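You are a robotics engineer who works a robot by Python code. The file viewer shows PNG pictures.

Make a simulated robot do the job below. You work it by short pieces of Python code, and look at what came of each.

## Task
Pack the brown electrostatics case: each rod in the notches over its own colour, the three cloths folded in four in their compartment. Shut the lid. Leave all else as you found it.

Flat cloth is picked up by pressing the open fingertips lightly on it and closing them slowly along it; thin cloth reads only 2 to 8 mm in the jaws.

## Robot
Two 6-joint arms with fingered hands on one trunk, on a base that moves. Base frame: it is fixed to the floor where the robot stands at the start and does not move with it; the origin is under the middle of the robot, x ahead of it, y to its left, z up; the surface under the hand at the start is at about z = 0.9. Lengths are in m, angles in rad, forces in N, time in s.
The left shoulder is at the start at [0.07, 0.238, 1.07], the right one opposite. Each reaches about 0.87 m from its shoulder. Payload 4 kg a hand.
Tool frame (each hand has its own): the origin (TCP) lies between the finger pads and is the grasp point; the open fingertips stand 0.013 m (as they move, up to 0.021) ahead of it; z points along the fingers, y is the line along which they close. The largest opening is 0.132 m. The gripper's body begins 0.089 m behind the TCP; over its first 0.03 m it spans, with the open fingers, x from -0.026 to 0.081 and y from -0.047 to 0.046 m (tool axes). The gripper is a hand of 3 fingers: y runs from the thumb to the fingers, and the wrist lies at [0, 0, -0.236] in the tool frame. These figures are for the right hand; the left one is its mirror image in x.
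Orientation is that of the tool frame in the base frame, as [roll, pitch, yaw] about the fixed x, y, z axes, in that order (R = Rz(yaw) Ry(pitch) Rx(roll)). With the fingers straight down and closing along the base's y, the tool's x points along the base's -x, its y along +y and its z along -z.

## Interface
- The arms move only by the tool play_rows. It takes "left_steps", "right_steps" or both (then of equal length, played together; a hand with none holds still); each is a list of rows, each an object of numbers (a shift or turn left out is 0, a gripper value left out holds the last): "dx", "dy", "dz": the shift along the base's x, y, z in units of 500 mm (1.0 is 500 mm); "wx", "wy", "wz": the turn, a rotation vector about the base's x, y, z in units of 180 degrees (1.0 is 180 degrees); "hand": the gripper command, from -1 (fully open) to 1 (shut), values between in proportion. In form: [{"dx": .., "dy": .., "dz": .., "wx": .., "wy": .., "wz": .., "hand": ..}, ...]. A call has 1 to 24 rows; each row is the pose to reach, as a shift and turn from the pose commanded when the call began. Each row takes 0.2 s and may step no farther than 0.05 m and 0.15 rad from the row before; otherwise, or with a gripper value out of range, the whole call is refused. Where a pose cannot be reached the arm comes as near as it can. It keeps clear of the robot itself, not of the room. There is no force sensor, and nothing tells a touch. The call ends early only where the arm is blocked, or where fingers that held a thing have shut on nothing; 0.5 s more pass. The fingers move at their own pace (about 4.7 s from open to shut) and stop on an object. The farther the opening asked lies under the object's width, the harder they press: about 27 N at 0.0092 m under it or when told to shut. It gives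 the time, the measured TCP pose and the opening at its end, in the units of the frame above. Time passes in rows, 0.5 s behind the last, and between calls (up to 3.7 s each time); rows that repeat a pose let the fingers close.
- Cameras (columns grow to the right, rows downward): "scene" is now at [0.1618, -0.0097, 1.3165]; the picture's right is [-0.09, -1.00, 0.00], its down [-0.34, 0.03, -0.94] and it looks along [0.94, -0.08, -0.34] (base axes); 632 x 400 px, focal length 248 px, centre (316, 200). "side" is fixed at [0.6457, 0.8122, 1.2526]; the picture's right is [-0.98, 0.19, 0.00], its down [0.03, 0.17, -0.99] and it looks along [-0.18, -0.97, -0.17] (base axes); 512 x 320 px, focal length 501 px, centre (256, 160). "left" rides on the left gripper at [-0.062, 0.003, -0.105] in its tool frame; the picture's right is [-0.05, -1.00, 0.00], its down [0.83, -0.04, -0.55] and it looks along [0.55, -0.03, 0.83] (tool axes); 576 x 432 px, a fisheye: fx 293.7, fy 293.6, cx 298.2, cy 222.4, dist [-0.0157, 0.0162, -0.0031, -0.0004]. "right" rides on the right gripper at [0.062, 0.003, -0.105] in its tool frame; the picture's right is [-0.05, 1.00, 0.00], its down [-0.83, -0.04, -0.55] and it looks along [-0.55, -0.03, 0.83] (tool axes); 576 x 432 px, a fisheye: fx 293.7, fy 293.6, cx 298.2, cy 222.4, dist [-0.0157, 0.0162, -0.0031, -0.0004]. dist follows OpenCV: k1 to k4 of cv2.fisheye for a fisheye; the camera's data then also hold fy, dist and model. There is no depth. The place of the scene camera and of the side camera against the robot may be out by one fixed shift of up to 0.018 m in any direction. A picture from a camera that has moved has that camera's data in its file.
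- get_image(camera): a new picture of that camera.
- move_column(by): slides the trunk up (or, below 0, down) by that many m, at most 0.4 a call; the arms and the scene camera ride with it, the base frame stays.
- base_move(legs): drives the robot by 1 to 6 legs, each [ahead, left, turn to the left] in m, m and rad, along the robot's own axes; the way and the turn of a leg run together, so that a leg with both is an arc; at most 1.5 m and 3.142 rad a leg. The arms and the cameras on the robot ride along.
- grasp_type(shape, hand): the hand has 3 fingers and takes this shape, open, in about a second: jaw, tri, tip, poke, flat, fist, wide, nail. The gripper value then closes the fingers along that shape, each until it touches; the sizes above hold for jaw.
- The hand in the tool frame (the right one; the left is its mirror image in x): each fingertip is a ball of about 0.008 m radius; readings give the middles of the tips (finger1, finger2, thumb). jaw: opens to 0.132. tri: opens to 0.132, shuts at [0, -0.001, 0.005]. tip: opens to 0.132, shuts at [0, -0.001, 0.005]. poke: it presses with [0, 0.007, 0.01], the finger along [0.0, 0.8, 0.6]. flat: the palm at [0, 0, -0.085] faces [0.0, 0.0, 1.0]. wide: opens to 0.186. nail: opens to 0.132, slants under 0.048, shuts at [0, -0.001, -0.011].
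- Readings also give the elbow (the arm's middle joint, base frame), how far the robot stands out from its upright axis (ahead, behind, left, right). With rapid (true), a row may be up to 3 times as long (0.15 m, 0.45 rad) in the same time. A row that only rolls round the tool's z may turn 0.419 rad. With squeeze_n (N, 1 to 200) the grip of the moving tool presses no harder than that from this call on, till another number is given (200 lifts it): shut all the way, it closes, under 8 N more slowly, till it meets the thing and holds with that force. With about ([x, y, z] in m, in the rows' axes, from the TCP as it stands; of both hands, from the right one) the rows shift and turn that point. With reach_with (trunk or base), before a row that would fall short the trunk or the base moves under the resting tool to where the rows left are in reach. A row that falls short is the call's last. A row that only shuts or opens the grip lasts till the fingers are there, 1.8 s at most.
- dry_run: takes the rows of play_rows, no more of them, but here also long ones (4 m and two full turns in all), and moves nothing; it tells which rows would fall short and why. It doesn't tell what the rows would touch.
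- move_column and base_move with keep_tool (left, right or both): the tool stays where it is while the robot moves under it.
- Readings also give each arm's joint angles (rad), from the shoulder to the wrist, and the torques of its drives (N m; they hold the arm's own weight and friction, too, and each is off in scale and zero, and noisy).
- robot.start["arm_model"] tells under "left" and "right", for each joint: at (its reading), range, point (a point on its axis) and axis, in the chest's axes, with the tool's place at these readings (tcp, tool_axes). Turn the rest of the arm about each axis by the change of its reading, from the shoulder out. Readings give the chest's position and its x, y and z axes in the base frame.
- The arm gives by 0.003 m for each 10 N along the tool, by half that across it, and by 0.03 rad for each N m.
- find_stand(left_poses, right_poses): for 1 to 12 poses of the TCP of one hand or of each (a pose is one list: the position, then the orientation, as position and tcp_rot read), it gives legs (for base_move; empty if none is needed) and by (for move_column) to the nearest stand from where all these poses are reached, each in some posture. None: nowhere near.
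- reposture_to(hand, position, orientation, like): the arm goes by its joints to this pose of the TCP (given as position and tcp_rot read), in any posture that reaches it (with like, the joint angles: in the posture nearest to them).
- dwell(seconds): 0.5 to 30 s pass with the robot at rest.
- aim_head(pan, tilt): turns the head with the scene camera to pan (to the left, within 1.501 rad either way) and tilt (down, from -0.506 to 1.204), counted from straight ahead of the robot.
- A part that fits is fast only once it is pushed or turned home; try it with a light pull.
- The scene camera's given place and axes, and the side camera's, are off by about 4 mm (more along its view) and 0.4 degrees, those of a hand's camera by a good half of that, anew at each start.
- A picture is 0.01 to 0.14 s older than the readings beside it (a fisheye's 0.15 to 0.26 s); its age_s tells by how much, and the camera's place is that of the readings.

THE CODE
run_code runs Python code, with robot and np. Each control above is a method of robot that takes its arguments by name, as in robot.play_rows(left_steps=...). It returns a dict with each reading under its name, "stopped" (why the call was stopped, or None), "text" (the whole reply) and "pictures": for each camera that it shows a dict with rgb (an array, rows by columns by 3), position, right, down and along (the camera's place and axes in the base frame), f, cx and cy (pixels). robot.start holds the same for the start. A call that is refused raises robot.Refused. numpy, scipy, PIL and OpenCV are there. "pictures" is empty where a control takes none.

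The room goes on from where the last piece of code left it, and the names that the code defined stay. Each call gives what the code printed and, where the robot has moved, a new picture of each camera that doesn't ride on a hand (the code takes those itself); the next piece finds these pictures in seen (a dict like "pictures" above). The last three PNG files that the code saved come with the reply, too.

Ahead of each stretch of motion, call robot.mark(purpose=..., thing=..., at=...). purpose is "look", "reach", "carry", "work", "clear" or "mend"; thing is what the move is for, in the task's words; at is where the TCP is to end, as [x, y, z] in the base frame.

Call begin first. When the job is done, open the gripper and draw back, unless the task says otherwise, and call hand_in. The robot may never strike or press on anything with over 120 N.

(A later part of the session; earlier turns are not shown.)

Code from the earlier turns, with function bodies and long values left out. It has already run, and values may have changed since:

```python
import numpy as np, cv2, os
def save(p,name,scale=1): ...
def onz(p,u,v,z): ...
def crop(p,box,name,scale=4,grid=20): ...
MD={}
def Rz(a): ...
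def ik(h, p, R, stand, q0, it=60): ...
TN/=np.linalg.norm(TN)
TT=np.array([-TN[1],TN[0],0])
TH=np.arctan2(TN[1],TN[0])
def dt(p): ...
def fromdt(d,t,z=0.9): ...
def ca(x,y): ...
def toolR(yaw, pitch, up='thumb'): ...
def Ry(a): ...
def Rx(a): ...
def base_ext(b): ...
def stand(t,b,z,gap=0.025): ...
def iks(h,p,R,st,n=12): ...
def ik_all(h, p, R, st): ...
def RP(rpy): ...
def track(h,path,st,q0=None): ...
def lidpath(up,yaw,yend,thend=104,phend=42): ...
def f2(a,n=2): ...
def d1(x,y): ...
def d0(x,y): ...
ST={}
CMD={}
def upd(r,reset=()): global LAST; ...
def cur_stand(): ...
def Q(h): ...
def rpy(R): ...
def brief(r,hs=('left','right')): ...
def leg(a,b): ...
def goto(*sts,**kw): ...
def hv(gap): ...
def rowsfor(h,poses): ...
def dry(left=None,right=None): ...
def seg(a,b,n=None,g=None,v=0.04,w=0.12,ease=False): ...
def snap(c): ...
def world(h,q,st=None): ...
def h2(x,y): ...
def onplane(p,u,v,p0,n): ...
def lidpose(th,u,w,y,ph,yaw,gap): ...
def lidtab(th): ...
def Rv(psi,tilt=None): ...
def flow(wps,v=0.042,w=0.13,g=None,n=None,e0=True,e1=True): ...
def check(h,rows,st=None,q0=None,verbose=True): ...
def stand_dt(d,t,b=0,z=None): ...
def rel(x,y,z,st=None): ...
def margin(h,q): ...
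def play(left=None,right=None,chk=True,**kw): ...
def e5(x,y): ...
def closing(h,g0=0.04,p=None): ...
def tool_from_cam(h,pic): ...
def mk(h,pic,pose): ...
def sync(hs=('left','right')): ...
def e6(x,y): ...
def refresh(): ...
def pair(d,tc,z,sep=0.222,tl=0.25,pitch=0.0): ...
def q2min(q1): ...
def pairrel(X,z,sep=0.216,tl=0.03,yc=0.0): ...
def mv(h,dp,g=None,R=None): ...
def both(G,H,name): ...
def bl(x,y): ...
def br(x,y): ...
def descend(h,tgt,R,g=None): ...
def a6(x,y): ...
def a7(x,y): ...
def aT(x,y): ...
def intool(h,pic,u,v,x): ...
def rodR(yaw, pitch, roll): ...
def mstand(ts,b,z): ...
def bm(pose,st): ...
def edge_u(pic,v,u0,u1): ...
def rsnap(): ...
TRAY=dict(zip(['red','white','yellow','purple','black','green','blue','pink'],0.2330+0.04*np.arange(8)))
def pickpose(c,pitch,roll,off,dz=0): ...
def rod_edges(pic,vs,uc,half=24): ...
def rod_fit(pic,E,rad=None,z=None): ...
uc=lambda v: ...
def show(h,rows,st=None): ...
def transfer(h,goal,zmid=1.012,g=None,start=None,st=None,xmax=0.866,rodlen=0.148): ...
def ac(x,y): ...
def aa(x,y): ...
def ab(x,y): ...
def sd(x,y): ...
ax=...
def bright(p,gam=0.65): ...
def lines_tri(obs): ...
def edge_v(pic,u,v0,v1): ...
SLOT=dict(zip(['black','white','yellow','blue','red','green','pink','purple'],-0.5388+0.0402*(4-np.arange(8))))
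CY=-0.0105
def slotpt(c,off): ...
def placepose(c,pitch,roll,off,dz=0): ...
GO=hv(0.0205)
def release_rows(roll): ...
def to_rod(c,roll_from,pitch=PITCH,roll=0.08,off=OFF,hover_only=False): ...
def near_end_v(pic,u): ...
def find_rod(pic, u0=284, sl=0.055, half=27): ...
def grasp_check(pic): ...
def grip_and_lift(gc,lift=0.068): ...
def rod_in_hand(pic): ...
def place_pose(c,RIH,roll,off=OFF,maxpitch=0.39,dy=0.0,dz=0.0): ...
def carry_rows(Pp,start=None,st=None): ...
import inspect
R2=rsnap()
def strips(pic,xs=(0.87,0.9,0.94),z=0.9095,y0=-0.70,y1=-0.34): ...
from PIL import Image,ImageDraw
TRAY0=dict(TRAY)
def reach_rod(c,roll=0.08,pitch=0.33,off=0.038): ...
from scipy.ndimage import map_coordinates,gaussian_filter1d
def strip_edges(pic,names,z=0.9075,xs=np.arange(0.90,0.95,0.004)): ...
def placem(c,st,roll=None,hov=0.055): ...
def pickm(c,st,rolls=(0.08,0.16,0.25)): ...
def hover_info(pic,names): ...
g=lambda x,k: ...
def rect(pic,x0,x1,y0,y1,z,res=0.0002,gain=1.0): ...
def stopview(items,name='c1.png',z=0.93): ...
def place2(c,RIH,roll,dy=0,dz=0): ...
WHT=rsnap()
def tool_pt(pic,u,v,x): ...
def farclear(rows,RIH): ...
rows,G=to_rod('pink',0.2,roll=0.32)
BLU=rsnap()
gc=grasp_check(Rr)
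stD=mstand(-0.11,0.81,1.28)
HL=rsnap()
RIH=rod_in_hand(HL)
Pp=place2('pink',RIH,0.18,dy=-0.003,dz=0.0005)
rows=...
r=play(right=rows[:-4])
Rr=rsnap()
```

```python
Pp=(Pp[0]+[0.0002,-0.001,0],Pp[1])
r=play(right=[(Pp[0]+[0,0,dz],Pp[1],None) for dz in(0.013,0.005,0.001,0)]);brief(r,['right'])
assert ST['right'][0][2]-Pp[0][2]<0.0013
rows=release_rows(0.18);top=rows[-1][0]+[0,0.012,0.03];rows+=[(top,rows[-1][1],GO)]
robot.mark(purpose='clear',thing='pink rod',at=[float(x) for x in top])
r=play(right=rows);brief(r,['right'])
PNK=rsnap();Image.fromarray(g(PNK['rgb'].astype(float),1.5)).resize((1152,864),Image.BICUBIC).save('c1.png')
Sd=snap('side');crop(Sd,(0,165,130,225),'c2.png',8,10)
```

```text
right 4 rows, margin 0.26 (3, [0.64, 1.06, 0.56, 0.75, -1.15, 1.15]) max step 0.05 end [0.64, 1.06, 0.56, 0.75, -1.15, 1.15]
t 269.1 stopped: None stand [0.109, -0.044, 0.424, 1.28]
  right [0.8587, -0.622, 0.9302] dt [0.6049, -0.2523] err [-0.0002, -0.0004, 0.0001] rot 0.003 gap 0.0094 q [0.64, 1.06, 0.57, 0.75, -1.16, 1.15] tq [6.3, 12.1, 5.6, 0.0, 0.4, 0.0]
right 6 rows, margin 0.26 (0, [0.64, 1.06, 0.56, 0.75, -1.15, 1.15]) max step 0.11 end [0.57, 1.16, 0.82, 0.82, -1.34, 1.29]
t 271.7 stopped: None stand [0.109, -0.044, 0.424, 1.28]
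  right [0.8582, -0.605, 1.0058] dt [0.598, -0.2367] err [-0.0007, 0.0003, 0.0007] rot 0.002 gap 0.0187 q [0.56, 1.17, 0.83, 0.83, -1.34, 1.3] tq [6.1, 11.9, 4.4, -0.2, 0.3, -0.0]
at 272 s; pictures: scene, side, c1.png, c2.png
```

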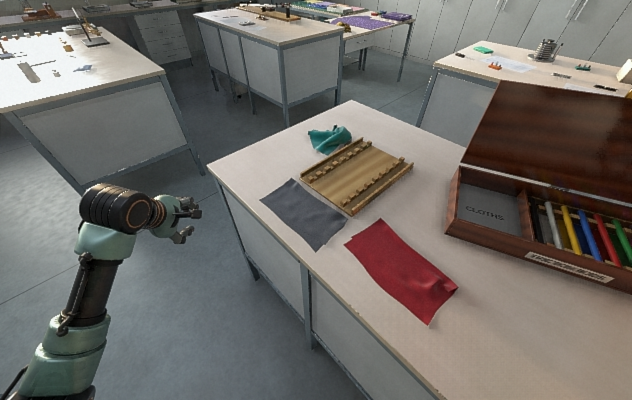

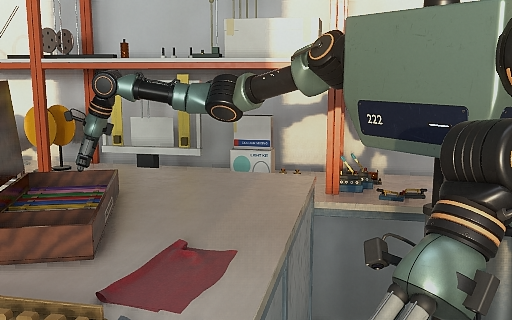

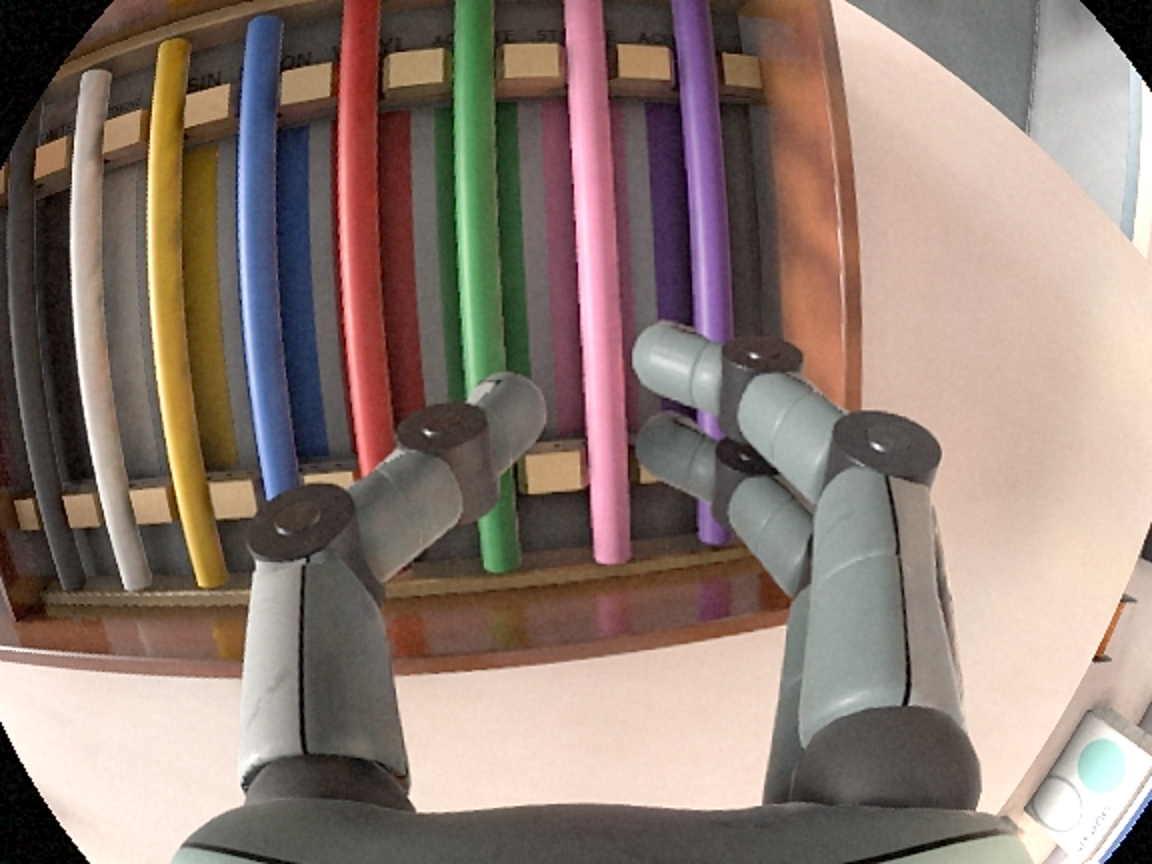

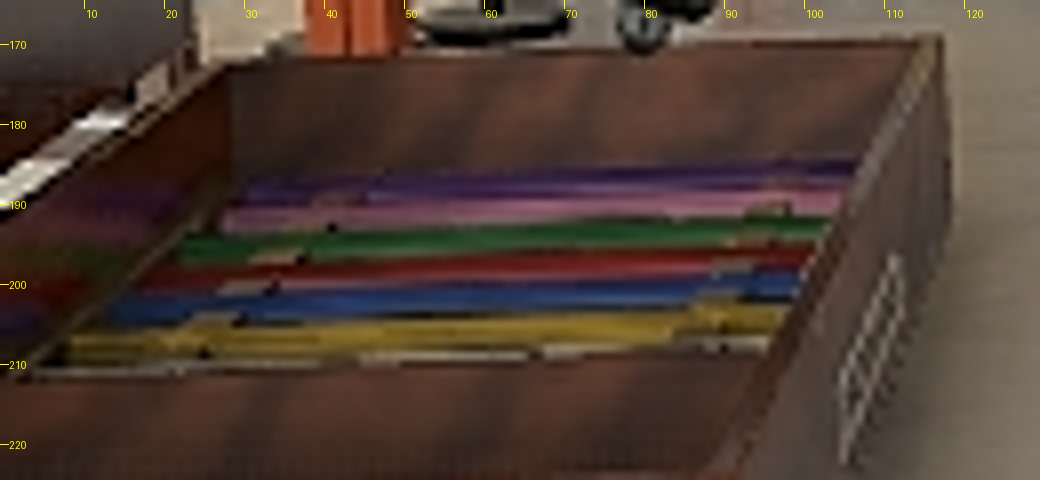

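```python
ims=[]
for pic in(WHT,BLU,PNK):
    I=Image.fromarray(rect(pic,0.77,1.03,-0.70,-0.34,0.926,0.0007,1.6));D=ImageDraw.Draw(I)
    for c,y in SLOT.items():
        for x0,x1 in((0.77,0.785),(1.015,1.03),(0.9,0.905)):
            D.line([((-0.34-y-CY*(x-0.9))/0.0007,(1.03-x)/0.0007) for x in(x0,x1)],fill=(0,255,255))
    ims.append(np.array(I))
Image.fromarray(np.hstack(ims)).save('c1.png')
S=snap('scene');crop(S,(330,200,480,340),'c2.png',7,20)
```

```text
at 272 s; pictures: c1.png, c2.png
```

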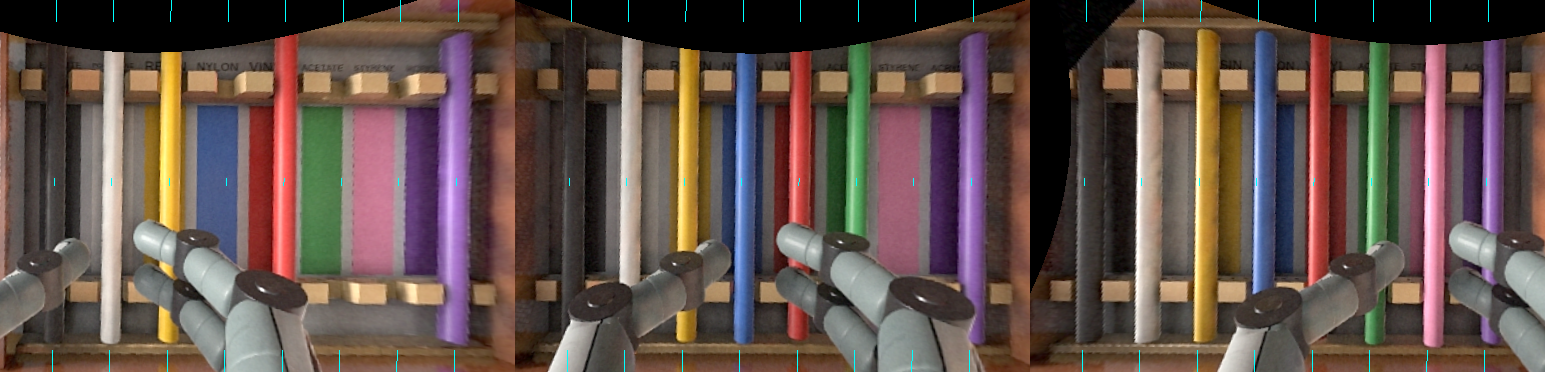

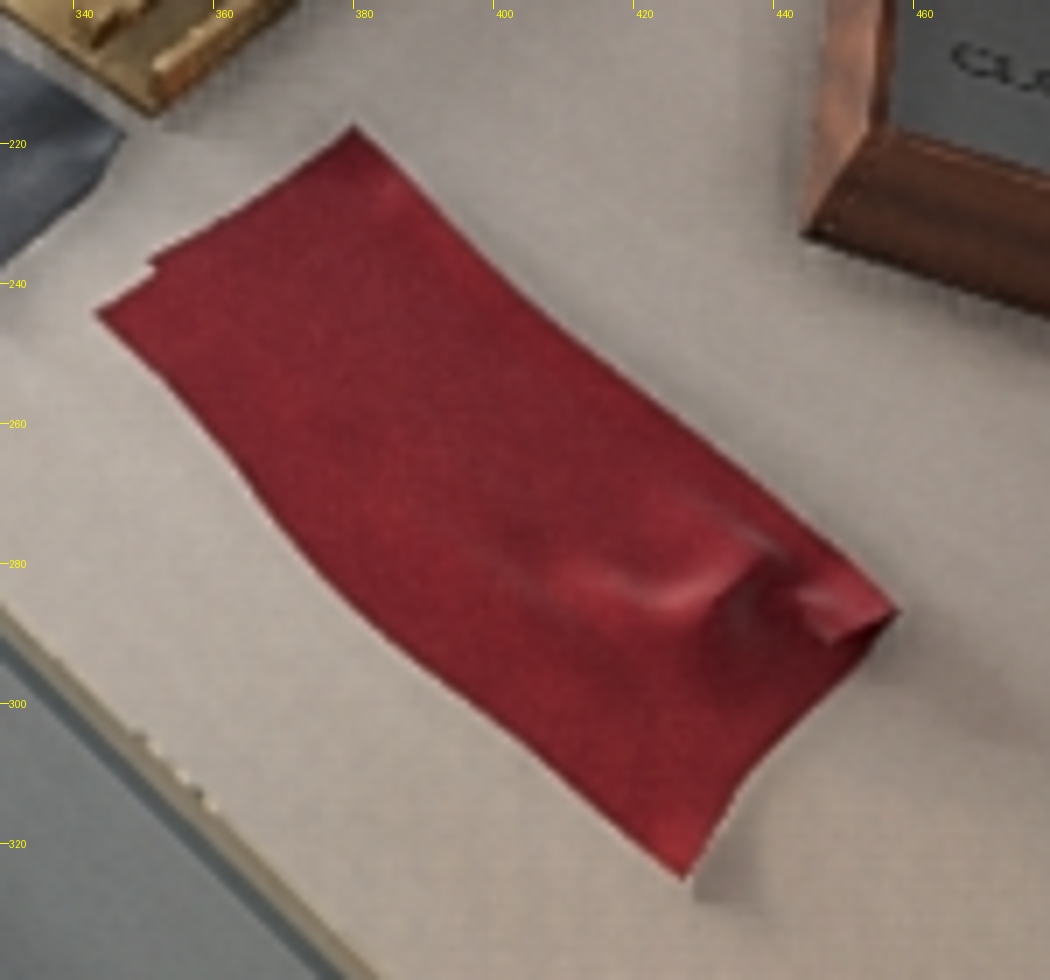

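```python
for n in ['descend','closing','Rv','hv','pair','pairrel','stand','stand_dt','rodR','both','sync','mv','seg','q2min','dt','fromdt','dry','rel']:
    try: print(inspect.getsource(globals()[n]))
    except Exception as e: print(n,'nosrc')
def rectdt(pic,d0,d1,t0,t1,z=0.903,res=0.0005,gain=1.0,grid=0.05,sh=(0,0)):
    ds=np.arange(d1,d0,-res);ts=np.arange(t1,t0,-res)
    O=fromdt(0,0,z);P3=O+np.repeat(ds+sh[0],len(ts))[:,None]*TN+np.tile(ts+sh[1],len(ds))[:,None]*TT
    d=P3-np.array(pic['position']);X=d@np.array(pic['right']);Y=d@np.array(pic['down']);Z=d@np.array(pic['along'])
    if pic.get('dist') is not None and len(pic['dist'])==4:
        r_=np.hypot(X,Y);th=np.arctan2(r_,Z);k=pic['dist'];td=th*(1+k[0]*th**2+k[1]*th**4+k[2]*th**6+k[3]*th**8)
        u=pic['cx']+pic['f']*td*X/r_;v=pic['cy']+pic.get('fy',pic['f'])*td*Y/r_
    else: u=pic['cx']+pic['f']*X/Z;v=pic['cy']+pic['f']*Y/Z
    im=np.stack([map_coordinates(pic['rgb'][:,:,k].astype(float),[v,u],order=3 if 0 else 1) for k in range(3)],1).reshape(len(ds),len(ts),3)
    I=Image.fromarray(np.clip(255*(im*gain/255)**0.8,0,255).astype(np.uint8));D=ImageDraw.Draw(I)
    if grid:
        for dd in np.arange(np.ceil(d0/grid)*grid,d1,grid):
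            D.text((2,(d1-dd)/res-5),'%.2f'%dd,fill=(255,255,0))
            for tt in np.arange(np.ceil(t0/grid)*grid,t1,grid):
                x,y=(t1-tt)/res,(d1-dd)/res;D.line([(x-3,y),(x+3,y)],fill=(0,255,255));D.line([(x,y-3),(x,y+3)],fill=(0,255,255))
        for tt in np.arange(np.ceil(t0/grid)*grid,t1,grid): D.text(((t1-tt)/res-10,2),'%.2f'%tt,fill=(255,255,0))
    return I
S=snap('scene');rectdt(S,0,0.32,0.0,0.68,gain=1.3).save('c1.png')
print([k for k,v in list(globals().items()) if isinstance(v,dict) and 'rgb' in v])
```

```text
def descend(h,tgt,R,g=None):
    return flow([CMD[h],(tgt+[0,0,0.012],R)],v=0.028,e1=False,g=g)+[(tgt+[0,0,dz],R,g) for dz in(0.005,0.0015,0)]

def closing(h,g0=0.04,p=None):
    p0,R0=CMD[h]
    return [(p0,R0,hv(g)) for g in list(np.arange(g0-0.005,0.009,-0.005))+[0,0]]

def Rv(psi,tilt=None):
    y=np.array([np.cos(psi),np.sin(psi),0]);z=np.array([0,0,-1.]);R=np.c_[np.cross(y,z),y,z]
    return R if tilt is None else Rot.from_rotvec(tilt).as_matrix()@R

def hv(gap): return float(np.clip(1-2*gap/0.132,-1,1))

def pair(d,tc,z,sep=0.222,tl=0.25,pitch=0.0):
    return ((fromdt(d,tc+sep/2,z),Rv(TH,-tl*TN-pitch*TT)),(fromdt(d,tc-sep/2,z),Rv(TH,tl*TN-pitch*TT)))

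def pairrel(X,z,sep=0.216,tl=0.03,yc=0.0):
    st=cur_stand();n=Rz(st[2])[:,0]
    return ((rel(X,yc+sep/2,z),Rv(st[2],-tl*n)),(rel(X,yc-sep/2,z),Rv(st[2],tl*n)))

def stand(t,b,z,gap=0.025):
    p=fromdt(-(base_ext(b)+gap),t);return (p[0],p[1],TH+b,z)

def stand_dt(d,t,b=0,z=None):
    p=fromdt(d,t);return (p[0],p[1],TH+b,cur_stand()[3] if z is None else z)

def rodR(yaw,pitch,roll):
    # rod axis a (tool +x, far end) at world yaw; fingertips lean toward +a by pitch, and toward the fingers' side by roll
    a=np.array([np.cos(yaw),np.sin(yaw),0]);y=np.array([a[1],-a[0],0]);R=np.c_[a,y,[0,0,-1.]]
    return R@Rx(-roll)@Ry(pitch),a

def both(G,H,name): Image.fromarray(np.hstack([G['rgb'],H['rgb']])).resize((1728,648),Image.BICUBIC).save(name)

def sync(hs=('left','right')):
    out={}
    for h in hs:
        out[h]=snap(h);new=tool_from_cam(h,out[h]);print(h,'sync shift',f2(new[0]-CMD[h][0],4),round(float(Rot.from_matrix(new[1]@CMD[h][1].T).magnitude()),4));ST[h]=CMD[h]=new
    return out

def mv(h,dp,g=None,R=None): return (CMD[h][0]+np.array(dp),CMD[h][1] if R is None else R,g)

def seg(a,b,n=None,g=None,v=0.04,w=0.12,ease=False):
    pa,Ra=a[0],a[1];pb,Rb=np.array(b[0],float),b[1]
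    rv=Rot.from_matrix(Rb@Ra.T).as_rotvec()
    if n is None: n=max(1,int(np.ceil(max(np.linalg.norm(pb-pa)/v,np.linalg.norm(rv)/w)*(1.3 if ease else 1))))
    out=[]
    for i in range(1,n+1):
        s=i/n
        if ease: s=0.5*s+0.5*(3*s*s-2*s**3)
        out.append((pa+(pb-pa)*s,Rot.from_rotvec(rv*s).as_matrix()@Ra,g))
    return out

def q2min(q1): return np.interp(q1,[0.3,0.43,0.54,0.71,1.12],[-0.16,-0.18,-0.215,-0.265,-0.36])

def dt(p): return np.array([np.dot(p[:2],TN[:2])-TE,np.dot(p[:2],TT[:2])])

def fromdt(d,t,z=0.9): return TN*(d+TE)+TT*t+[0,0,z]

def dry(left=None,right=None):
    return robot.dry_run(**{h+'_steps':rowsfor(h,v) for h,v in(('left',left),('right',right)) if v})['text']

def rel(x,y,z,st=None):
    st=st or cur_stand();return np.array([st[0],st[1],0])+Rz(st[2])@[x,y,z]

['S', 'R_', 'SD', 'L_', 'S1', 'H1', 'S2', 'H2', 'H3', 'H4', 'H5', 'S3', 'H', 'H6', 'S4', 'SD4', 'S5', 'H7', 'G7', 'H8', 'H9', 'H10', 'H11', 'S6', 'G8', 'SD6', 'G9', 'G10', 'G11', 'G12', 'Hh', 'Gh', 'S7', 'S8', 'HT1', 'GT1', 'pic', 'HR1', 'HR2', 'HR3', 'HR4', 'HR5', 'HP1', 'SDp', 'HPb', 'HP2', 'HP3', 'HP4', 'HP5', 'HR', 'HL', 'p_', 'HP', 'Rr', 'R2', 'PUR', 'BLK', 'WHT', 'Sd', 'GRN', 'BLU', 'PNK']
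at 272 s; pictures: c1.png
```

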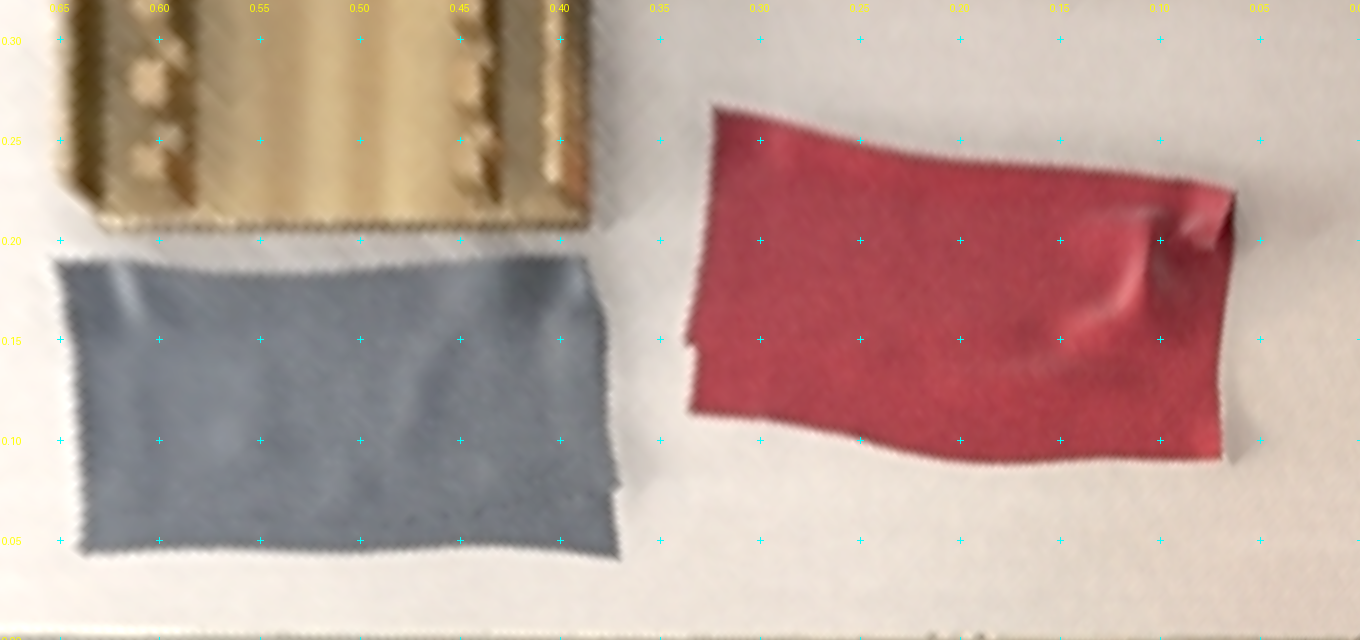

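```python
def layway(x,pitch=0.12,roll=-0.35,zend=0.932,yend=-0.315):
    R0=rodR(CY,pitch*0.5,0)[0];R1=rodR(CY,pitch,roll*0.5)[0];R2_=rodR(CY,pitch,roll)[0]
    return [(np.array([x,-0.085,1.075]),R0),(np.array([x,-0.15,1.045]),R0),(np.array([x,-0.215,0.998]),R1),(np.array([x,-0.275,0.955]),R2_),(np.array([x,yend,zend]),R2_)]
def bm2(pose,st,h='right'):
    s=[q for q in ik_all(h,pose[0],pose[1],st) if q[5]<0 and q[1]<np.pi/2]
    if not s: return -1
    q=max(s,key=lambda q:margin(h,q))
    if world(h,q,st)[2][2][2]<1.0: return -1
    return margin(h,q)
Rp=rodR(-0.497,0,0)[0]
redP=[(fromdt(0.167,0.19,z),Rp) for z in(0.9125,1.0,1.075)]
greyP=[(fromdt(0.115,0.5,z),rodR(TH,0,0)[0]) for z in(0.9125,1.0,1.075)]
res=[]
for z in(1.28,1.34,1.40,1.456):
  for b in(0.0,0.2,0.4,0.6,0.81):
    for ts in np.arange(-0.3,0.45,0.05):
      for back in(0,0.05,0.1):
        st=mstand(ts,b,z);st=(st[0]-back*TN[0],st[1]-back*TN[1],st[2],z)
        m1=min(bm2(p,st) for p in redP);m2=min(bm2(p,st) for p in layway(0.925));m3=min(bm2(p,st) for p in greyP)
        res.append((round(min(m1,m2),2),round(min(m1,m2,m3),2),z,b,round(ts,2),back,round(m1,2),round(m2,2),round(m3,2)))
res.sort(reverse=True)
for x in res[:14]: print([float(v) for v in x])
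res.sort(key=lambda x:-x[1]);print()
for x in res[:14]: print([float(v) for v in x])
st=cur_stand();print([round(bm2(p,st),2) for p in redP+layway(0.925)+greyP])
```

```text
[-1.0, -1.0, 1.456, 0.81, 0.4, 0.1, -1.0, -1.0, 0.1]
[-1.0, -1.0, 1.456, 0.81, 0.4, 0.05, -1.0, -1.0, -1.0]
[-1.0, -1.0, 1.456, 0.81, 0.4, 0.0, -1.0, -1.0, -1.0]
[-1.0, -1.0, 1.456, 0.81, 0.35, 0.1, -1.0, -1.0, 0.02]
[-1.0, -1.0, 1.456, 0.81, 0.35, 0.05, -1.0, -1.0, -1.0]
[-1.0, -1.0, 1.456, 0.81, 0.35, 0.0, -1.0, -1.0, -1.0]
[-1.0, -1.0, 1.456, 0.81, 0.3, 0.1, -1.0, -1.0, -1.0]
[-1.0, -1.0, 1.456, 0.81, 0.3, 0.05, -1.0, -1.0, -1.0]
[-1.0, -1.0, 1.456, 0.81, 0.3, 0.0, -1.0, -1.0, -1.0]
[-1.0, -1.0, 1.456, 0.81, 0.25, 0.1, -1.0, -1.0, -1.0]
[-1.0, -1.0, 1.456, 0.81, 0.25, 0.05, -1.0, -1.0, -1.0]
[-1.0, -1.0, 1.456, 0.81, 0.25, 0.0, -1.0, -1.0, -1.0]
[-1.0, -1.0, 1.456, 0.81, 0.2, 0.1, -1.0, -1.0, -1.0]
[-1.0, -1.0, 1.456, 0.81, 0.2, 0.05, -1.0, -1.0, -1.0]

[-1.0, -1.0, 1.456, 0.81, 0.4, 0.1, -1.0, -1.0, 0.1]
[-1.0, -1.0, 1.456, 0.81, 0.4, 0.05, -1.0, -1.0, -1.0]
[-1.0, -1.0, 1.456, 0.81, 0.4, 0.0, -1.0, -1.0, -1.0]
[-1.0, -1.0, 1.456, 0.81, 0.35, 0.1, -1.0, -1.0, 0.02]
[-1.0, -1.0, 1.456, 0.81, 0.35, 0.05, -1.0, -1.0, -1.0]
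[-1.0, -1.0, 1.456, 0.81, 0.35, 0.0, -1.0, -1.0, -1.0]
[-1.0, -1.0, 1.456, 0.81, 0.3, 0.1, -1.0, -1.0, -1.0]
[-1.0, -1.0, 1.456, 0.81, 0.3, 0.05, -1.0, -1.0, -1.0]
[-1.0, -1.0, 1.456, 0.81, 0.3, 0.0, -1.0, -1.0, -1.0]
[-1.0, -1.0, 1.456, 0.81, 0.25, 0.1, -1.0, -1.0, -1.0]
[-1.0, -1.0, 1.456, 0.81, 0.25, 0.05, -1.0, -1.0, -1.0]
[-1.0, -1.0, 1.456, 0.81, 0.25, 0.0, -1.0, -1.0, -1.0]
[-1.0, -1.0, 1.456, 0.81, 0.2, 0.1, -1.0, -1.0, -1.0]
[-1.0, -1.0, 1.456, 0.81, 0.2, 0.05, -1.0, -1.0, -1.0]
[-1, -1, -1, -1, -1, np.float64(0.25), -1, -1, -1, -1, -1]
at 272 s; pictures: none, as the robot has not moved
```

```python
import matplotlib
matplotlib.use('Agg')
import matplotlib.pyplot as plt
def mfam(h,p,R,st):
    s=ik_all(h,p,R,st);a=[margin(h,q) for q in s if q[1]<np.pi/2 and q[5]<0];b=[margin(h,q) for q in s if q[1]>=np.pi/2 and q[5]<0]
    return (max(a) if a else np.nan),(max(b) if b else np.nan)
xs=np.arange(-0.1,0.75,0.025);ys=np.arange(-0.9,0.1,0.025)
fig,ax=plt.subplots(2,4,figsize=(18,9))
for k,dzc in enumerate((0.2,0.3,0.38,0.54)):
    M=np.array([[mfam('right',np.array([x,y,1.4-dzc]),rodR(0,0,0)[0],(0,0,0,1.4)) for y in ys] for x in xs])
    for j in(0,1):
        im=ax[j,k].imshow(M[:,::-1,j],origin='lower',extent=(ys[-1],ys[0],xs[0],xs[-1]),vmin=-0.1,vmax=0.5,cmap='RdYlGn');ax[j,k].set_title('TCP %.2f below chest fam %d'%(dzc,j));ax[j,k].grid()
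plt.tight_layout();plt.savefig('c1.png',dpi=80)
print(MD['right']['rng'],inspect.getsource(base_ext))
```

```text
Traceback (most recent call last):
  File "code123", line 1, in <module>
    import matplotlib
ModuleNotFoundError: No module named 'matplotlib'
at 272 s; pictures: none, as the robot has not moved
```

```python
def mfam(h,p,R,st):
    s=ik_all(h,p,R,st);a=[margin(h,q) for q in s if q[1]<np.pi/2 and q[5]<0];b=[margin(h,q) for q in s if q[1]>=np.pi/2 and q[5]<0]
    return (max(a) if a else -1),(max(b) if b else -1)
def heat(M,title,xs,ys,px=10):
    col=np.zeros(M.shape+(3,),np.uint8)+40
    col[M>-0.5]=(200,0,0);col[M>0.03]=(230,160,0);col[M>0.12]=(160,220,0);col[M>0.25]=(0,170,0)
    I=Image.fromarray(col[::-1,::-1]).resize((M.shape[1]*px,M.shape[0]*px),Image.NEAREST);D=ImageDraw.Draw(I);D.text((60,14),title,fill='white')
    for i,x in enumerate(xs):
        if abs(x*10-round(x*10))<1e-6: v=(len(xs)-1-i)*px+px//2;D.line([(0,v),(I.size[0],v)],fill=(90,90,90));D.text((0,v-10),'%.1f'%x,fill='white')
    for j,y in enumerate(ys):
        if abs(y*10-round(y*10))<1e-6: u=(len(ys)-1-j)*px+px//2;D.line([(u,0),(u,I.size[1])],fill=(90,90,90));D.text((u,0),'%.1f'%y,fill='white')
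    return np.array(I)
xs=np.arange(-0.1,0.75,0.025);ys=np.arange(-0.9,0.1,0.025);cols=[]
for dzc in(0.2,0.3,0.38,0.54):
    M=np.array([[mfam('right',np.array([x,y,1.4-dzc]),rodR(0,0,0)[0],(0,0,0,1.4)) for y in ys] for x in xs])
    cols.append(np.vstack([heat(M[:,:,j],'TCP %.2f below chest, fam %d'%(dzc,j),xs,ys) for j in(0,1)]))
Image.fromarray(np.hstack(cols)).save('c1.png')
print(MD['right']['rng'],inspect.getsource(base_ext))
```

```text
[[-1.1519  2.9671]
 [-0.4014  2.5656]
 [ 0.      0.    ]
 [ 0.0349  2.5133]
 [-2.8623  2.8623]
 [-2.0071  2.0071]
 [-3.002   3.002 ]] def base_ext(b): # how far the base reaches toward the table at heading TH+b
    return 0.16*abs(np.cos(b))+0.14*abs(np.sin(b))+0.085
at 272 s; pictures: c1.png
```

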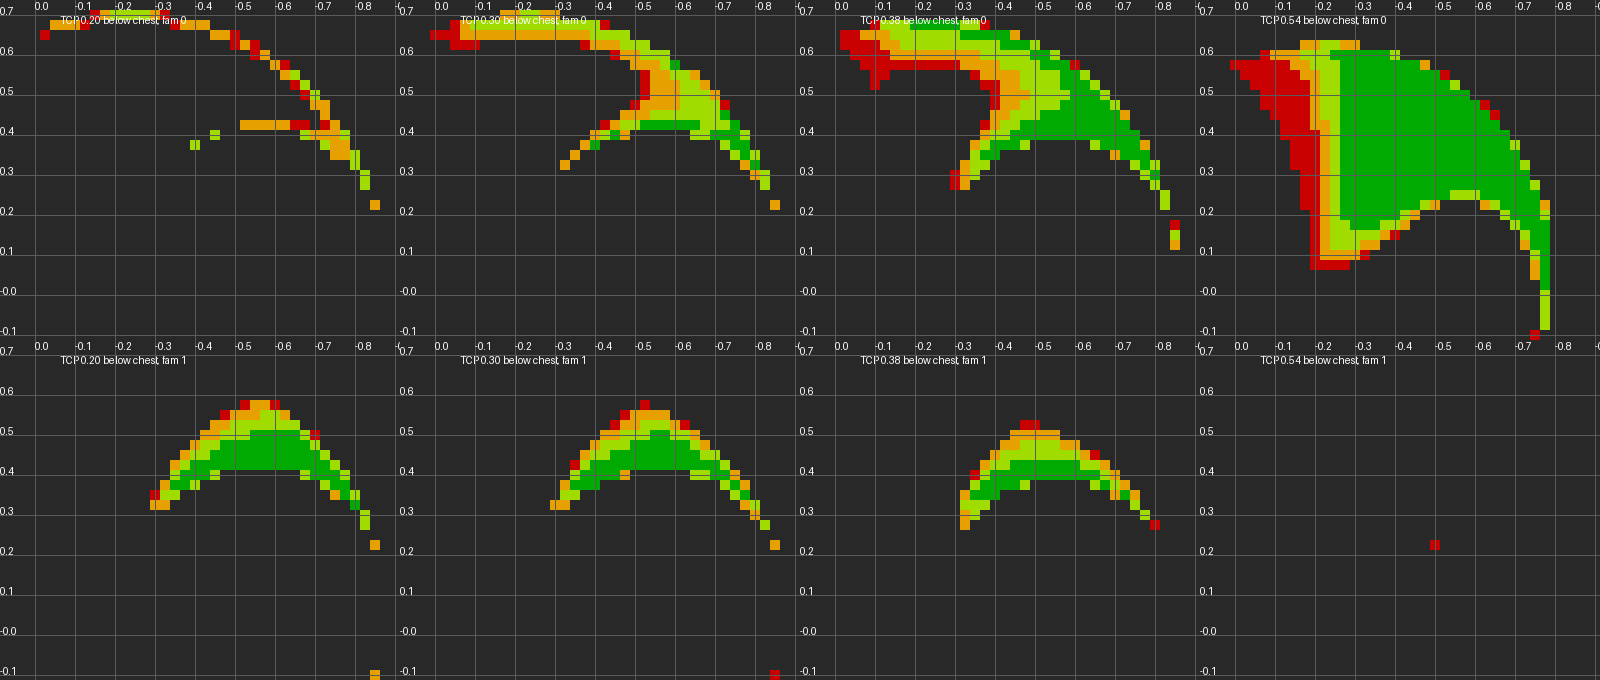

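```python
def bestlean(p,yaw,st,rolls,pitches):
    return max((bm2((p,rodR(yaw,pi_,ro)[0]),st),-abs(ro)-pi_,ro,pi_) for ro in rolls for pi_ in pitches)
res=[];res2=[]
for z in(1.36,1.41,1.456):
  for b in(0.4,0.6,0.81,1.0):
    for ts in np.arange(-0.15,0.36,0.05):
        st=mstand(ts,b,z)
        L=[bestlean(p,CY,st,ro,(0.1,0.2)) for (p,_),ro in zip(layway(0.92),[(0,-0.3),(0,-0.3),(0,-0.3),(0,-0.3),(0,-0.3)])]
        m2=min(x[0] for x in L)
        if m2<0.03: continue
        m1=min(bm2(redP[0],st),bestlean(redP[1][0],-0.497,st,(0,-0.3,-0.6),(0,0.15))[0],bestlean(redP[2][0],-0.497,st,(0,-0.3,-0.6,-0.8),(0,0.2))[0])
        res.append((round(m2,2),round(m1,2),z,b,round(ts,2),[(x[2],x[3]) for x in L]))
res.sort(reverse=True)
for x in res[:25]: print(x)
print(max(res,key=lambda x:min(x[0],x[1])))
```

```text
(np.float64(0.44), -1, 1.36, 1.0, np.float64(0.05), [(-0.3, 0.2), (-0.3, 0.1), (-0.3, 0.1), (0, 0.1), (0, 0.2)])
(np.float64(0.4), -1, 1.41, 1.0, np.float64(0.05), [(-0.3, 0.2), (-0.3, 0.1), (0, 0.2), (0, 0.2), (0, 0.2)])
(np.float64(0.39), -1, 1.41, 1.0, np.float64(0.0), [(-0.3, 0.2), (-0.3, 0.2), (-0.3, 0.2), (0, 0.2), (0, 0.2)])
(np.float64(0.37), -1, 1.41, 1.0, np.float64(0.1), [(-0.3, 0.1), (0, 0.1), (0, 0.1), (0, 0.2), (0, 0.2)])
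(np.float64(0.36), np.float64(0.02), 1.36, 1.0, np.float64(-0.1), [(-0.3, 0.2), (-0.3, 0.2), (-0.3, 0.2), (0, 0.2), (0, 0.2)])
(np.float64(0.36), -1, 1.36, 1.0, np.float64(0.0), [(-0.3, 0.2), (-0.3, 0.2), (-0.3, 0.2), (0, 0.2), (0, 0.2)])
(np.float64(0.34), -1, 1.36, 1.0, np.float64(0.1), [(-0.3, 0.1), (0, 0.1), (0, 0.1), (0, 0.1), (0, 0.2)])
(np.float64(0.33), np.float64(0.04), 1.36, 1.0, np.float64(-0.05), [(-0.3, 0.2), (-0.3, 0.2), (-0.3, 0.2), (0, 0.2), (0, 0.2)])
(np.float64(0.32), np.float64(0.02), 1.41, 1.0, np.float64(-0.05), [(-0.3, 0.2), (-0.3, 0.2), (-0.3, 0.2), (0, 0.2), (0, 0.2)])
(np.float64(0.29), -1, 1.36, 0.81, np.float64(0.1), [(-0.3, 0.2), (-0.3, 0.2), (-0.3, 0.2), (0, 0.2), (0, 0.2)])
(np.float64(0.28), -1, 1.36, 0.81, np.float64(0.05), [(-0.3, 0.2), (-0.3, 0.2), (-0.3, 0.2), (0, 0.2), (0, 0.2)])
(np.float64(0.28), -1, 1.36, 0.81, np.float64(0.0), [(-0.3, 0.2), (-0.3, 0.2), (-0.3, 0.2), (0, 0.2), (0, 0.2)])
(np.float64(0.26), -1, 1.41, 1.0, np.float64(0.15), [(0, 0.1), (0, 0.1), (-0.3, 0.1), (0, 0.1), (0, 0.2)])
(np.float64(0.25), np.float64(0.04), 1.36, 1.0, np.float64(-0.15), [(-0.3, 0.2), (-0.3, 0.2), (-0.3, 0.2), (0, 0.2), (0, 0.2)])
(np.float64(0.24), np.float64(0.0), 1.36, 0.81, np.float64(-0.05), [(-0.3, 0.2), (-0.3, 0.2), (-0.3, 0.2), (0, 0.2), (0, 0.2)])
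(np.float64(0.16), np.float64(0.16), 1.41, 1.0, np.float64(-0.1), [(-0.3, 0.2), (-0.3, 0.2), (0, 0.2), (0, 0.2), (0, 0.2)])
(np.float64(0.16), -1, 1.36, 0.81, np.float64(0.15), [(-0.3, 0.2), (-0.3, 0.2), (0, 0.2), (0, 0.2), (0, 0.2)])
(np.float64(0.13), -1, 1.36, 1.0, np.float64(0.15), [(0, 0.1), (0, 0.1), (-0.3, 0.1), (0, 0.1), (0, 0.2)])
(np.float64(0.16), np.float64(0.16), 1.41, 1.0, np.float64(-0.1), [(-0.3, 0.2), (-0.3, 0.2), (0, 0.2), (0, 0.2), (0, 0.2)])
at 272 s; pictures: none, as the robot has not moved
```

```python
res=[]
for z in(1.38,1.42,1.456):
  for b in(0.9,1.0,1.1,1.25,1.4,1.57):
    for ts in np.arange(-0.3,0.06,0.04):
        st=mstand(ts,b,z)
        L=[bestlean(p,CY,st,ro,(0.1,0.2)) for (p,_),ro in zip(layway(0.92),[(0,-0.3),(0,-0.3),(0,-0.3),(0,-0.3),(0,-0.3)])]
        m2=min(x[0] for x in L)
        if m2<0.05: continue
        m1=min(bm2(redP[0],st),bestlean(redP[1][0],-0.497,st,(0,-0.3,-0.5),(0,0.15))[0],bestlean(redP[2][0],-0.497,st,(0,-0.3,-0.5),(0,0.15))[0])
        m3=min(bm2(greyP[0],st),bestlean(greyP[2][0],TH,st,(0,-0.3,-0.5),(0,0.15))[0])
        res.append([round(float(v),2) for v in(min(m1,m2),m1,m2,m3,z,b,ts)]+[[(x[2],x[3]) for x in L]])
res.sort(reverse=True)
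for x in res[:16]: print(x)
print(sorted(res,key=lambda x:-min(x[2],x[3]))[:6])
print(LAST['text'][-900:])
```

```text
[0.13, 0.14, 0.13, -1.0, 1.42, 1.57, -0.1, [(0, 0.2), (0, 0.1), (0, 0.1), (0, 0.1), (-0.3, 0.1)]]
[0.1, 0.1, 0.4, -1.0, 1.42, 1.1, -0.06, [(-0.3, 0.2), (-0.3, 0.2), (-0.3, 0.2), (0, 0.2), (0, 0.2)]]
[0.1, 0.1, 0.14, -1.0, 1.46, 1.1, -0.06, [(-0.3, 0.2), (-0.3, 0.2), (0, 0.2), (0, 0.2), (0, 0.2)]]
[0.08, 0.08, 0.41, 0.08, 1.38, 1.1, -0.06, [(-0.3, 0.2), (-0.3, 0.2), (-0.3, 0.2), (0, 0.2), (0, 0.2)]]
[0.08, 0.08, 0.24, 0.08, 1.46, 1.1, -0.02, [(-0.3, 0.2), (-0.3, 0.2), (0, 0.2), (0, 0.2), (0, 0.2)]]
[0.08, 0.08, 0.19, -1.0, 1.38, 1.57, -0.14, [(-0.3, 0.1), (0, 0.1), (0, 0.1), (0, 0.1), (0, 0.1)]]
[0.07, 0.07, 0.34, -1.0, 1.46, 1.57, -0.1, [(0, 0.2), (0, 0.1), (0, 0.1), (0, 0.1), (0, 0.1)]]
[0.07, 0.07, 0.09, -1.0, 1.46, 1.25, -0.14, [(-0.3, 0.2), (-0.3, 0.2), (-0.3, 0.2), (0, 0.2), (0, 0.2)]]
[0.06, 0.06, 0.37, -1.0, 1.42, 1.57, -0.14, [(-0.3, 0.1), (0, 0.1), (0, 0.1), (0, 0.1), (0, 0.1)]]
[0.05, 0.05, 0.34, -0.14, 1.38, 0.9, -0.02, [(-0.3, 0.2), (-0.3, 0.2), (-0.3, 0.2), (0, 0.2), (0, 0.2)]]
[0.05, 0.05, 0.31, -0.01, 1.42, 1.0, -0.02, [(-0.3, 0.2), (-0.3, 0.2), (-0.3, 0.2), (0, 0.2), (0, 0.2)]]
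[0.05, 0.05, 0.28, 0.09, 1.46, 1.1, 0.02, [(-0.3, 0.2), (0, 0.2), (0, 0.1), (0, 0.2), (0, 0.2)]]
[0.05, 0.05, 0.23, -1.0, 1.42, 1.0, -0.06, [(-0.3, 0.2), (-0.3, 0.2), (-0.3, 0.2), (0, 0.2), (0, 0.2)]]
[0.04, 0.04, 0.18, -1.0, 1.38, 1.0, -0.14, [(-0.3, 0.2), (-0.3, 0.2), (-0.3, 0.2), (0, 0.2), (0, 0.2)]]
[0.04, 0.04, 0.09, -1.0, 1.42, 1.1, -0.14, [(-0.3, 0.2), (-0.3, 0.2), (0, 0.2), (0, 0.2), (0, 0.2)]]
[0.03, 0.03, 0.37, 0.03, 1.38, 1.0, -0.06, [(-0.3, 0.2), (-0.3, 0.2), (-0.3, 0.2), (0, 0.2), (0, 0.2)]]
[[-1.0, -1.0, 0.46, 0.15, 1.46, 1.25, -0.02, [(-0.3, 0.1), (0, 0.2), (0, 0.1), (0, 0.2), (0, 0.2)]], [-1.0, -1.0, 0.43, 0.14, 1.42, 1.25, -0.02, [(-0.3, 0.1), (0, 0.2), (0, 0.1), (0, 0.1), (0, 0.1)]], [-1.0, -1.0, 0.42, 0.14, 1.46, 1.25, 0.02, [(0, 0.2), (0, 0.1), (0, 0.1), (0, 0.1), (0, 0.2)]], [-1.0, -1.0, 0.44, 0.13, 1.38, 1.25, -0.06, [(-0.3, 0.2), (-0.3, 0.1), (0, 0.1), (0, 0.1), (0, 0.1)]], [-1.0, -1.0, 0.28, 0.12, 1.42, 1.25, 0.02, [(0, 0.2), (0, 0.1), (0, 0.1), (-0.3, 0.1), (0, 0.1)]], [-1.0, -1.0, 0.34, 0.11, 1.38, 1.25, -0.02, [(-0.3, 0.1), (0, 0.1), (0, 0.1), (0, 0.1), (0, 0.1)]]]
nt angles: [0.185, 0.475, 0.0, 2.124, 0.431, -1.651, 0.246]
left_joint torques: [8.17, 4.5, 0.55, 4.61, -0.16, 0.54, 0.01]
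left_elbow: [0.086, 0.369, 1.006]
right_position: [0.8582, -0.605, 1.0058]
right_tcp_rot: [2.948, -0.36, 0.058]
right_finger_gap: 0.0187
right_shape: jaw
right_fingertips: [[0.0122, 0.0184, 0.0054], [-0.0119, 0.0189, 0.0052], [-0.0005, -0.0185, 0.0051]]
right_joint angles: [0.56, 1.168, 0.0, 0.834, 0.833, -1.34, 1.297]
right_joint torques: [6.13, 11.93, 0.28, 4.38, -0.19, 0.26, -0.03]
right_elbow: [0.473, -0.462, 1.19]
right joints allow a turn about the tool's z of: [1.571, -4.189]
trunk travel left (down, up): [-0.726, 0.214]
robot x, y, heading: [0.1045, -0.0447, 0.422]
stands out: [0.58, 0.27, 0.45, 0.87]
chest position: [0.1093, -0.044, 1.2799]
chest axes: [[0.9114, 0.4115, -0.0021], [-0.4115, 0.9114, 0.0011], [0.0023, -0.0001, 1.0]]
head pan, tilt: [0.0, 0.799]
at 272 s; pictures: none, as the robot has not moved
```

```python
def layway(x,pitch=0.15,zend=0.928,yend=-0.297,roll=0.0):
    f=lambda k:rodR(CY,pitch*k,roll*k)[0]
    return [(np.array([x,-0.085,1.07]),f(0.3)),(np.array([x,-0.15,1.04]),f(0.6)),(np.array([x,-0.21,0.998]),f(1)),(np.array([x,-0.265,0.957]),f(1)),(np.array([x,yend,zend]),f(1))]
res=[]
for z in(1.40,1.43,1.456,1.49):
  for b in(1.1,1.18,1.25,1.32,1.4):
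    for ts in np.arange(-0.06,0.12,0.02):
        st=mstand(ts,b,z)
        m2=min(bm2(p,st) for x in(0.925,0.87) for p in layway(x))
        m3=min(bm2(p,st) for p in greyP)
        res.append([round(float(v),2) for v in(min(m2,m3),m2,m3,z,b,ts)])
res.sort(reverse=True)
for x in res[:10]: print(x)
res.sort(key=lambda x:-x[1])
for x in res[:6]: print(x)
for z in(1.43,1.456):
  print(z)
  for d in(-0.28,-0.34,-0.40,-0.46,-0.52):
    print(d,[round(float(min(bm2(p,stand_dt(d,t,1.25,z)) for p in redP)),2) for t in np.arange(-0.3,0.06,0.05)])
```

```text
[0.12, 0.19, 0.12, 1.49, 1.32, 0.0]
[0.11, 0.2, 0.11, 1.46, 1.18, -0.02]
[0.1, 0.32, 0.1, 1.46, 1.25, -0.02]
[0.1, 0.19, 0.1, 1.43, 1.18, -0.04]
[0.1, 0.16, 0.1, 1.43, 1.1, -0.04]
[0.09, 0.23, 0.09, 1.43, 1.25, -0.04]
[0.09, 0.12, 0.09, 1.4, 1.18, -0.06]
[0.08, 0.14, 0.08, 1.4, 1.25, -0.06]
[0.06, 0.24, 0.06, 1.46, 1.18, 0.0]
[0.06, 0.12, 0.06, 1.49, 1.4, -0.02]
[0.1, 0.32, 0.1, 1.46, 1.25, -0.02]
[-1.0, 0.3, -1.0, 1.46, 1.32, -0.06]
[-1.0, 0.28, -1.0, 1.46, 1.25, -0.04]
[0.01, 0.27, 0.01, 1.46, 1.18, 0.02]
[0.01, 0.26, 0.01, 1.46, 1.32, -0.04]
[-1.0, 0.25, -1.0, 1.43, 1.32, -0.06]
1.43
-0.28 [0.02, -1.0, -1.0, -1.0, -1.0, -1.0, -1.0, -1.0]
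-0.34 [0.1, -1.0, -1.0, -1.0, -1.0, -1.0, -1.0, -1.0]
-0.4 [-1.0, 0.08, 0.01, -1.0, -1.0, -1.0, -1.0, -1.0]
-0.46 [-1.0, -1.0, 0.11, 0.08, 0.09, -1.0, -1.0, -1.0]
-0.52 [-1.0, -1.0, -1.0, 0.17, 0.17, 0.19, 0.1, -1.0]
1.456
-0.28 [0.09, -1.0, -1.0, -1.0, -1.0, -1.0, -1.0, -1.0]
-0.34 [-1.0, 0.06, -1.0, -1.0, -1.0, -1.0, -1.0, -1.0]
-0.4 [-1.0, 0.15, 0.07, 0.06, -1.0, -1.0, -1.0, -1.0]
-0.46 [-1.0, -1.0, 0.17, 0.14, 0.12, 0.01, -1.0, -1.0]
-0.52 [-1.0, -1.0, -1.0, -1.0, 0.23, 0.22, 0.13, -1.0]
at 272 s; pictures: none, as the robot has not moved
```

```python
stR=stand_dt(-0.50,-0.07,1.25,1.456);stL=mstand(-0.02,1.25,1.456);print(stR,stL,[round(float(bm2(p,stR)),2) for p in redP])
robot.mark(purpose='reach',thing='red cloth',at=[float(x) for x in redP[0][0]])
r=robot.move_column(by=1.456-cur_stand()[3]);upd(r,('left','right'))
r=goto(stR);sync();brief(r,['right'])
hov=(redP[0][0]+[0,0,0.10],Rp)
def jpath(h,goal,g=None,st=None,start=None,zmin=None):
    st=st or cur_stand();p0,R0=start or CMD[h]
    pick=lambda p,R:min([q for q in ik_all(h,p,R,st) if q[5]<0 and q[1]<np.pi/2],key=lambda q:abs(q[4]))
    qa,qb=pick(p0,R0),pick(*goal);W=[(p0,R0)]
    for s in(0.25,0.5,0.75):
        w=world(h,qa+(qb-qa)*s,st);W.append((np.array(w[0]),w[1]))
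    return flow(W+[goal],v=0.045,w=0.135,g=g)
rows=jpath('right',hov,hv(0.032));check('right',rows);print([f2(x[0],3) for x in rows])
```

```text
(np.float64(-0.09585893400938497), np.float64(-0.036552219776429196), np.float64(0.863364427723891), 1.456) (np.float64(0.12971800475408793), np.float64(-0.06510112385567786), np.float64(0.863364427723891), 1.456) [0.41, 0.27, 0.18]
left sync shift [0.0018, 0.0019, 0.0003] 0.0016
right sync shift [0.0003, -0.0005, -0.0001] 0.0016
t 276.7 stopped: None stand [-0.094, -0.035, 0.86, 1.456]
  right [0.8226, -0.2275, 1.1837] dt [0.4231, 0.0991] err [0.0, 0.0, 0.0] rot 0.0 gap 0.0187 q [0.56, 1.17, 0.83, 0.83, -1.34, 1.29] tq [6.1, 11.8, 4.3, -0.2, 0.3, -0.0]
right 9 rows, margin 0.25 (8, [0.23, 0.82, 1.32, 0.79, -1.63, 2.75]) max step 0.19 end [0.23, 0.82, 1.32, 0.79, -1.63, 2.75]
[[0.814, -0.212, 1.171], [0.797, -0.184, 1.148], [0.775, -0.156, 1.122], [0.75, -0.13, 1.098], [0.723, -0.107, 1.076], [0.694, -0.087, 1.055], [0.664, -0.069, 1.036], [0.636, -0.054, 1.02], [0.62, -0.047, 1.012]]
at 277 s; pictures: scene, side
```

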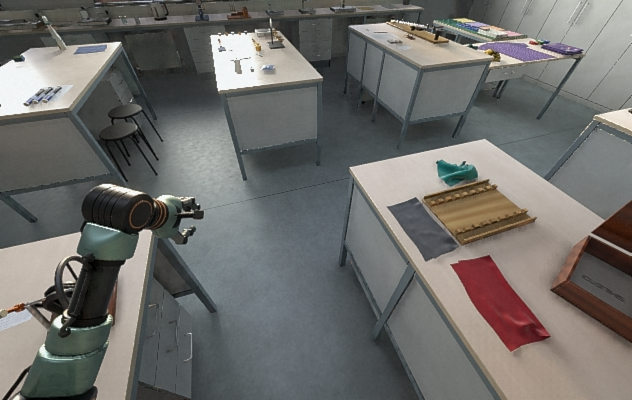

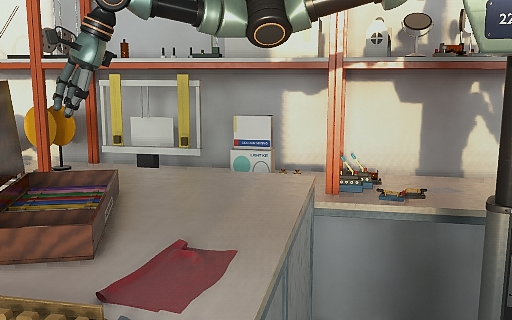

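```python
S=snap('scene');crop(S,(0,200,240,400),'c1.png',5,20)
for u,v in[(153,229),(133,399),(0,249),(28,305),(5,320),(60,300)]:
    X=onz(S,u,v,0.9);print((u,v),f2(X,3),f2(dt(X),3))
print(LAST['left_elbow'],LAST['left_position'],dt(np.array(LAST['left_elbow'])),dt(np.array(LAST['left_position'])),LAST['stands out'])
G_=snap('left');save(G_,'c2.png',2)
```

```text
(153, 229) [-0.093, 0.92, 0.9] [-0.858, 0.817]
(133, 399) [-0.284, 0.414, 0.9] [-0.844, 0.277]
(0, 249) [-0.533, 1.181, 0.9] [-1.364, 0.893]
(28, 305) [-0.465, 0.863, 0.9] [-1.181, 0.623]
(5, 320) [-0.517, 0.851, 0.9] [-1.225, 0.593]
(60, 300) [-0.391, 0.818, 0.9] [-1.096, 0.611]
[-0.287, 0.33, 1.182] [0.0166, 0.5854, 1.1611] [-0.8152  0.1974] [-0.6304  0.5484] [0.58, 0.27, 0.46, 0.87]
at 277 s; pictures: c1.png, c2.png
```

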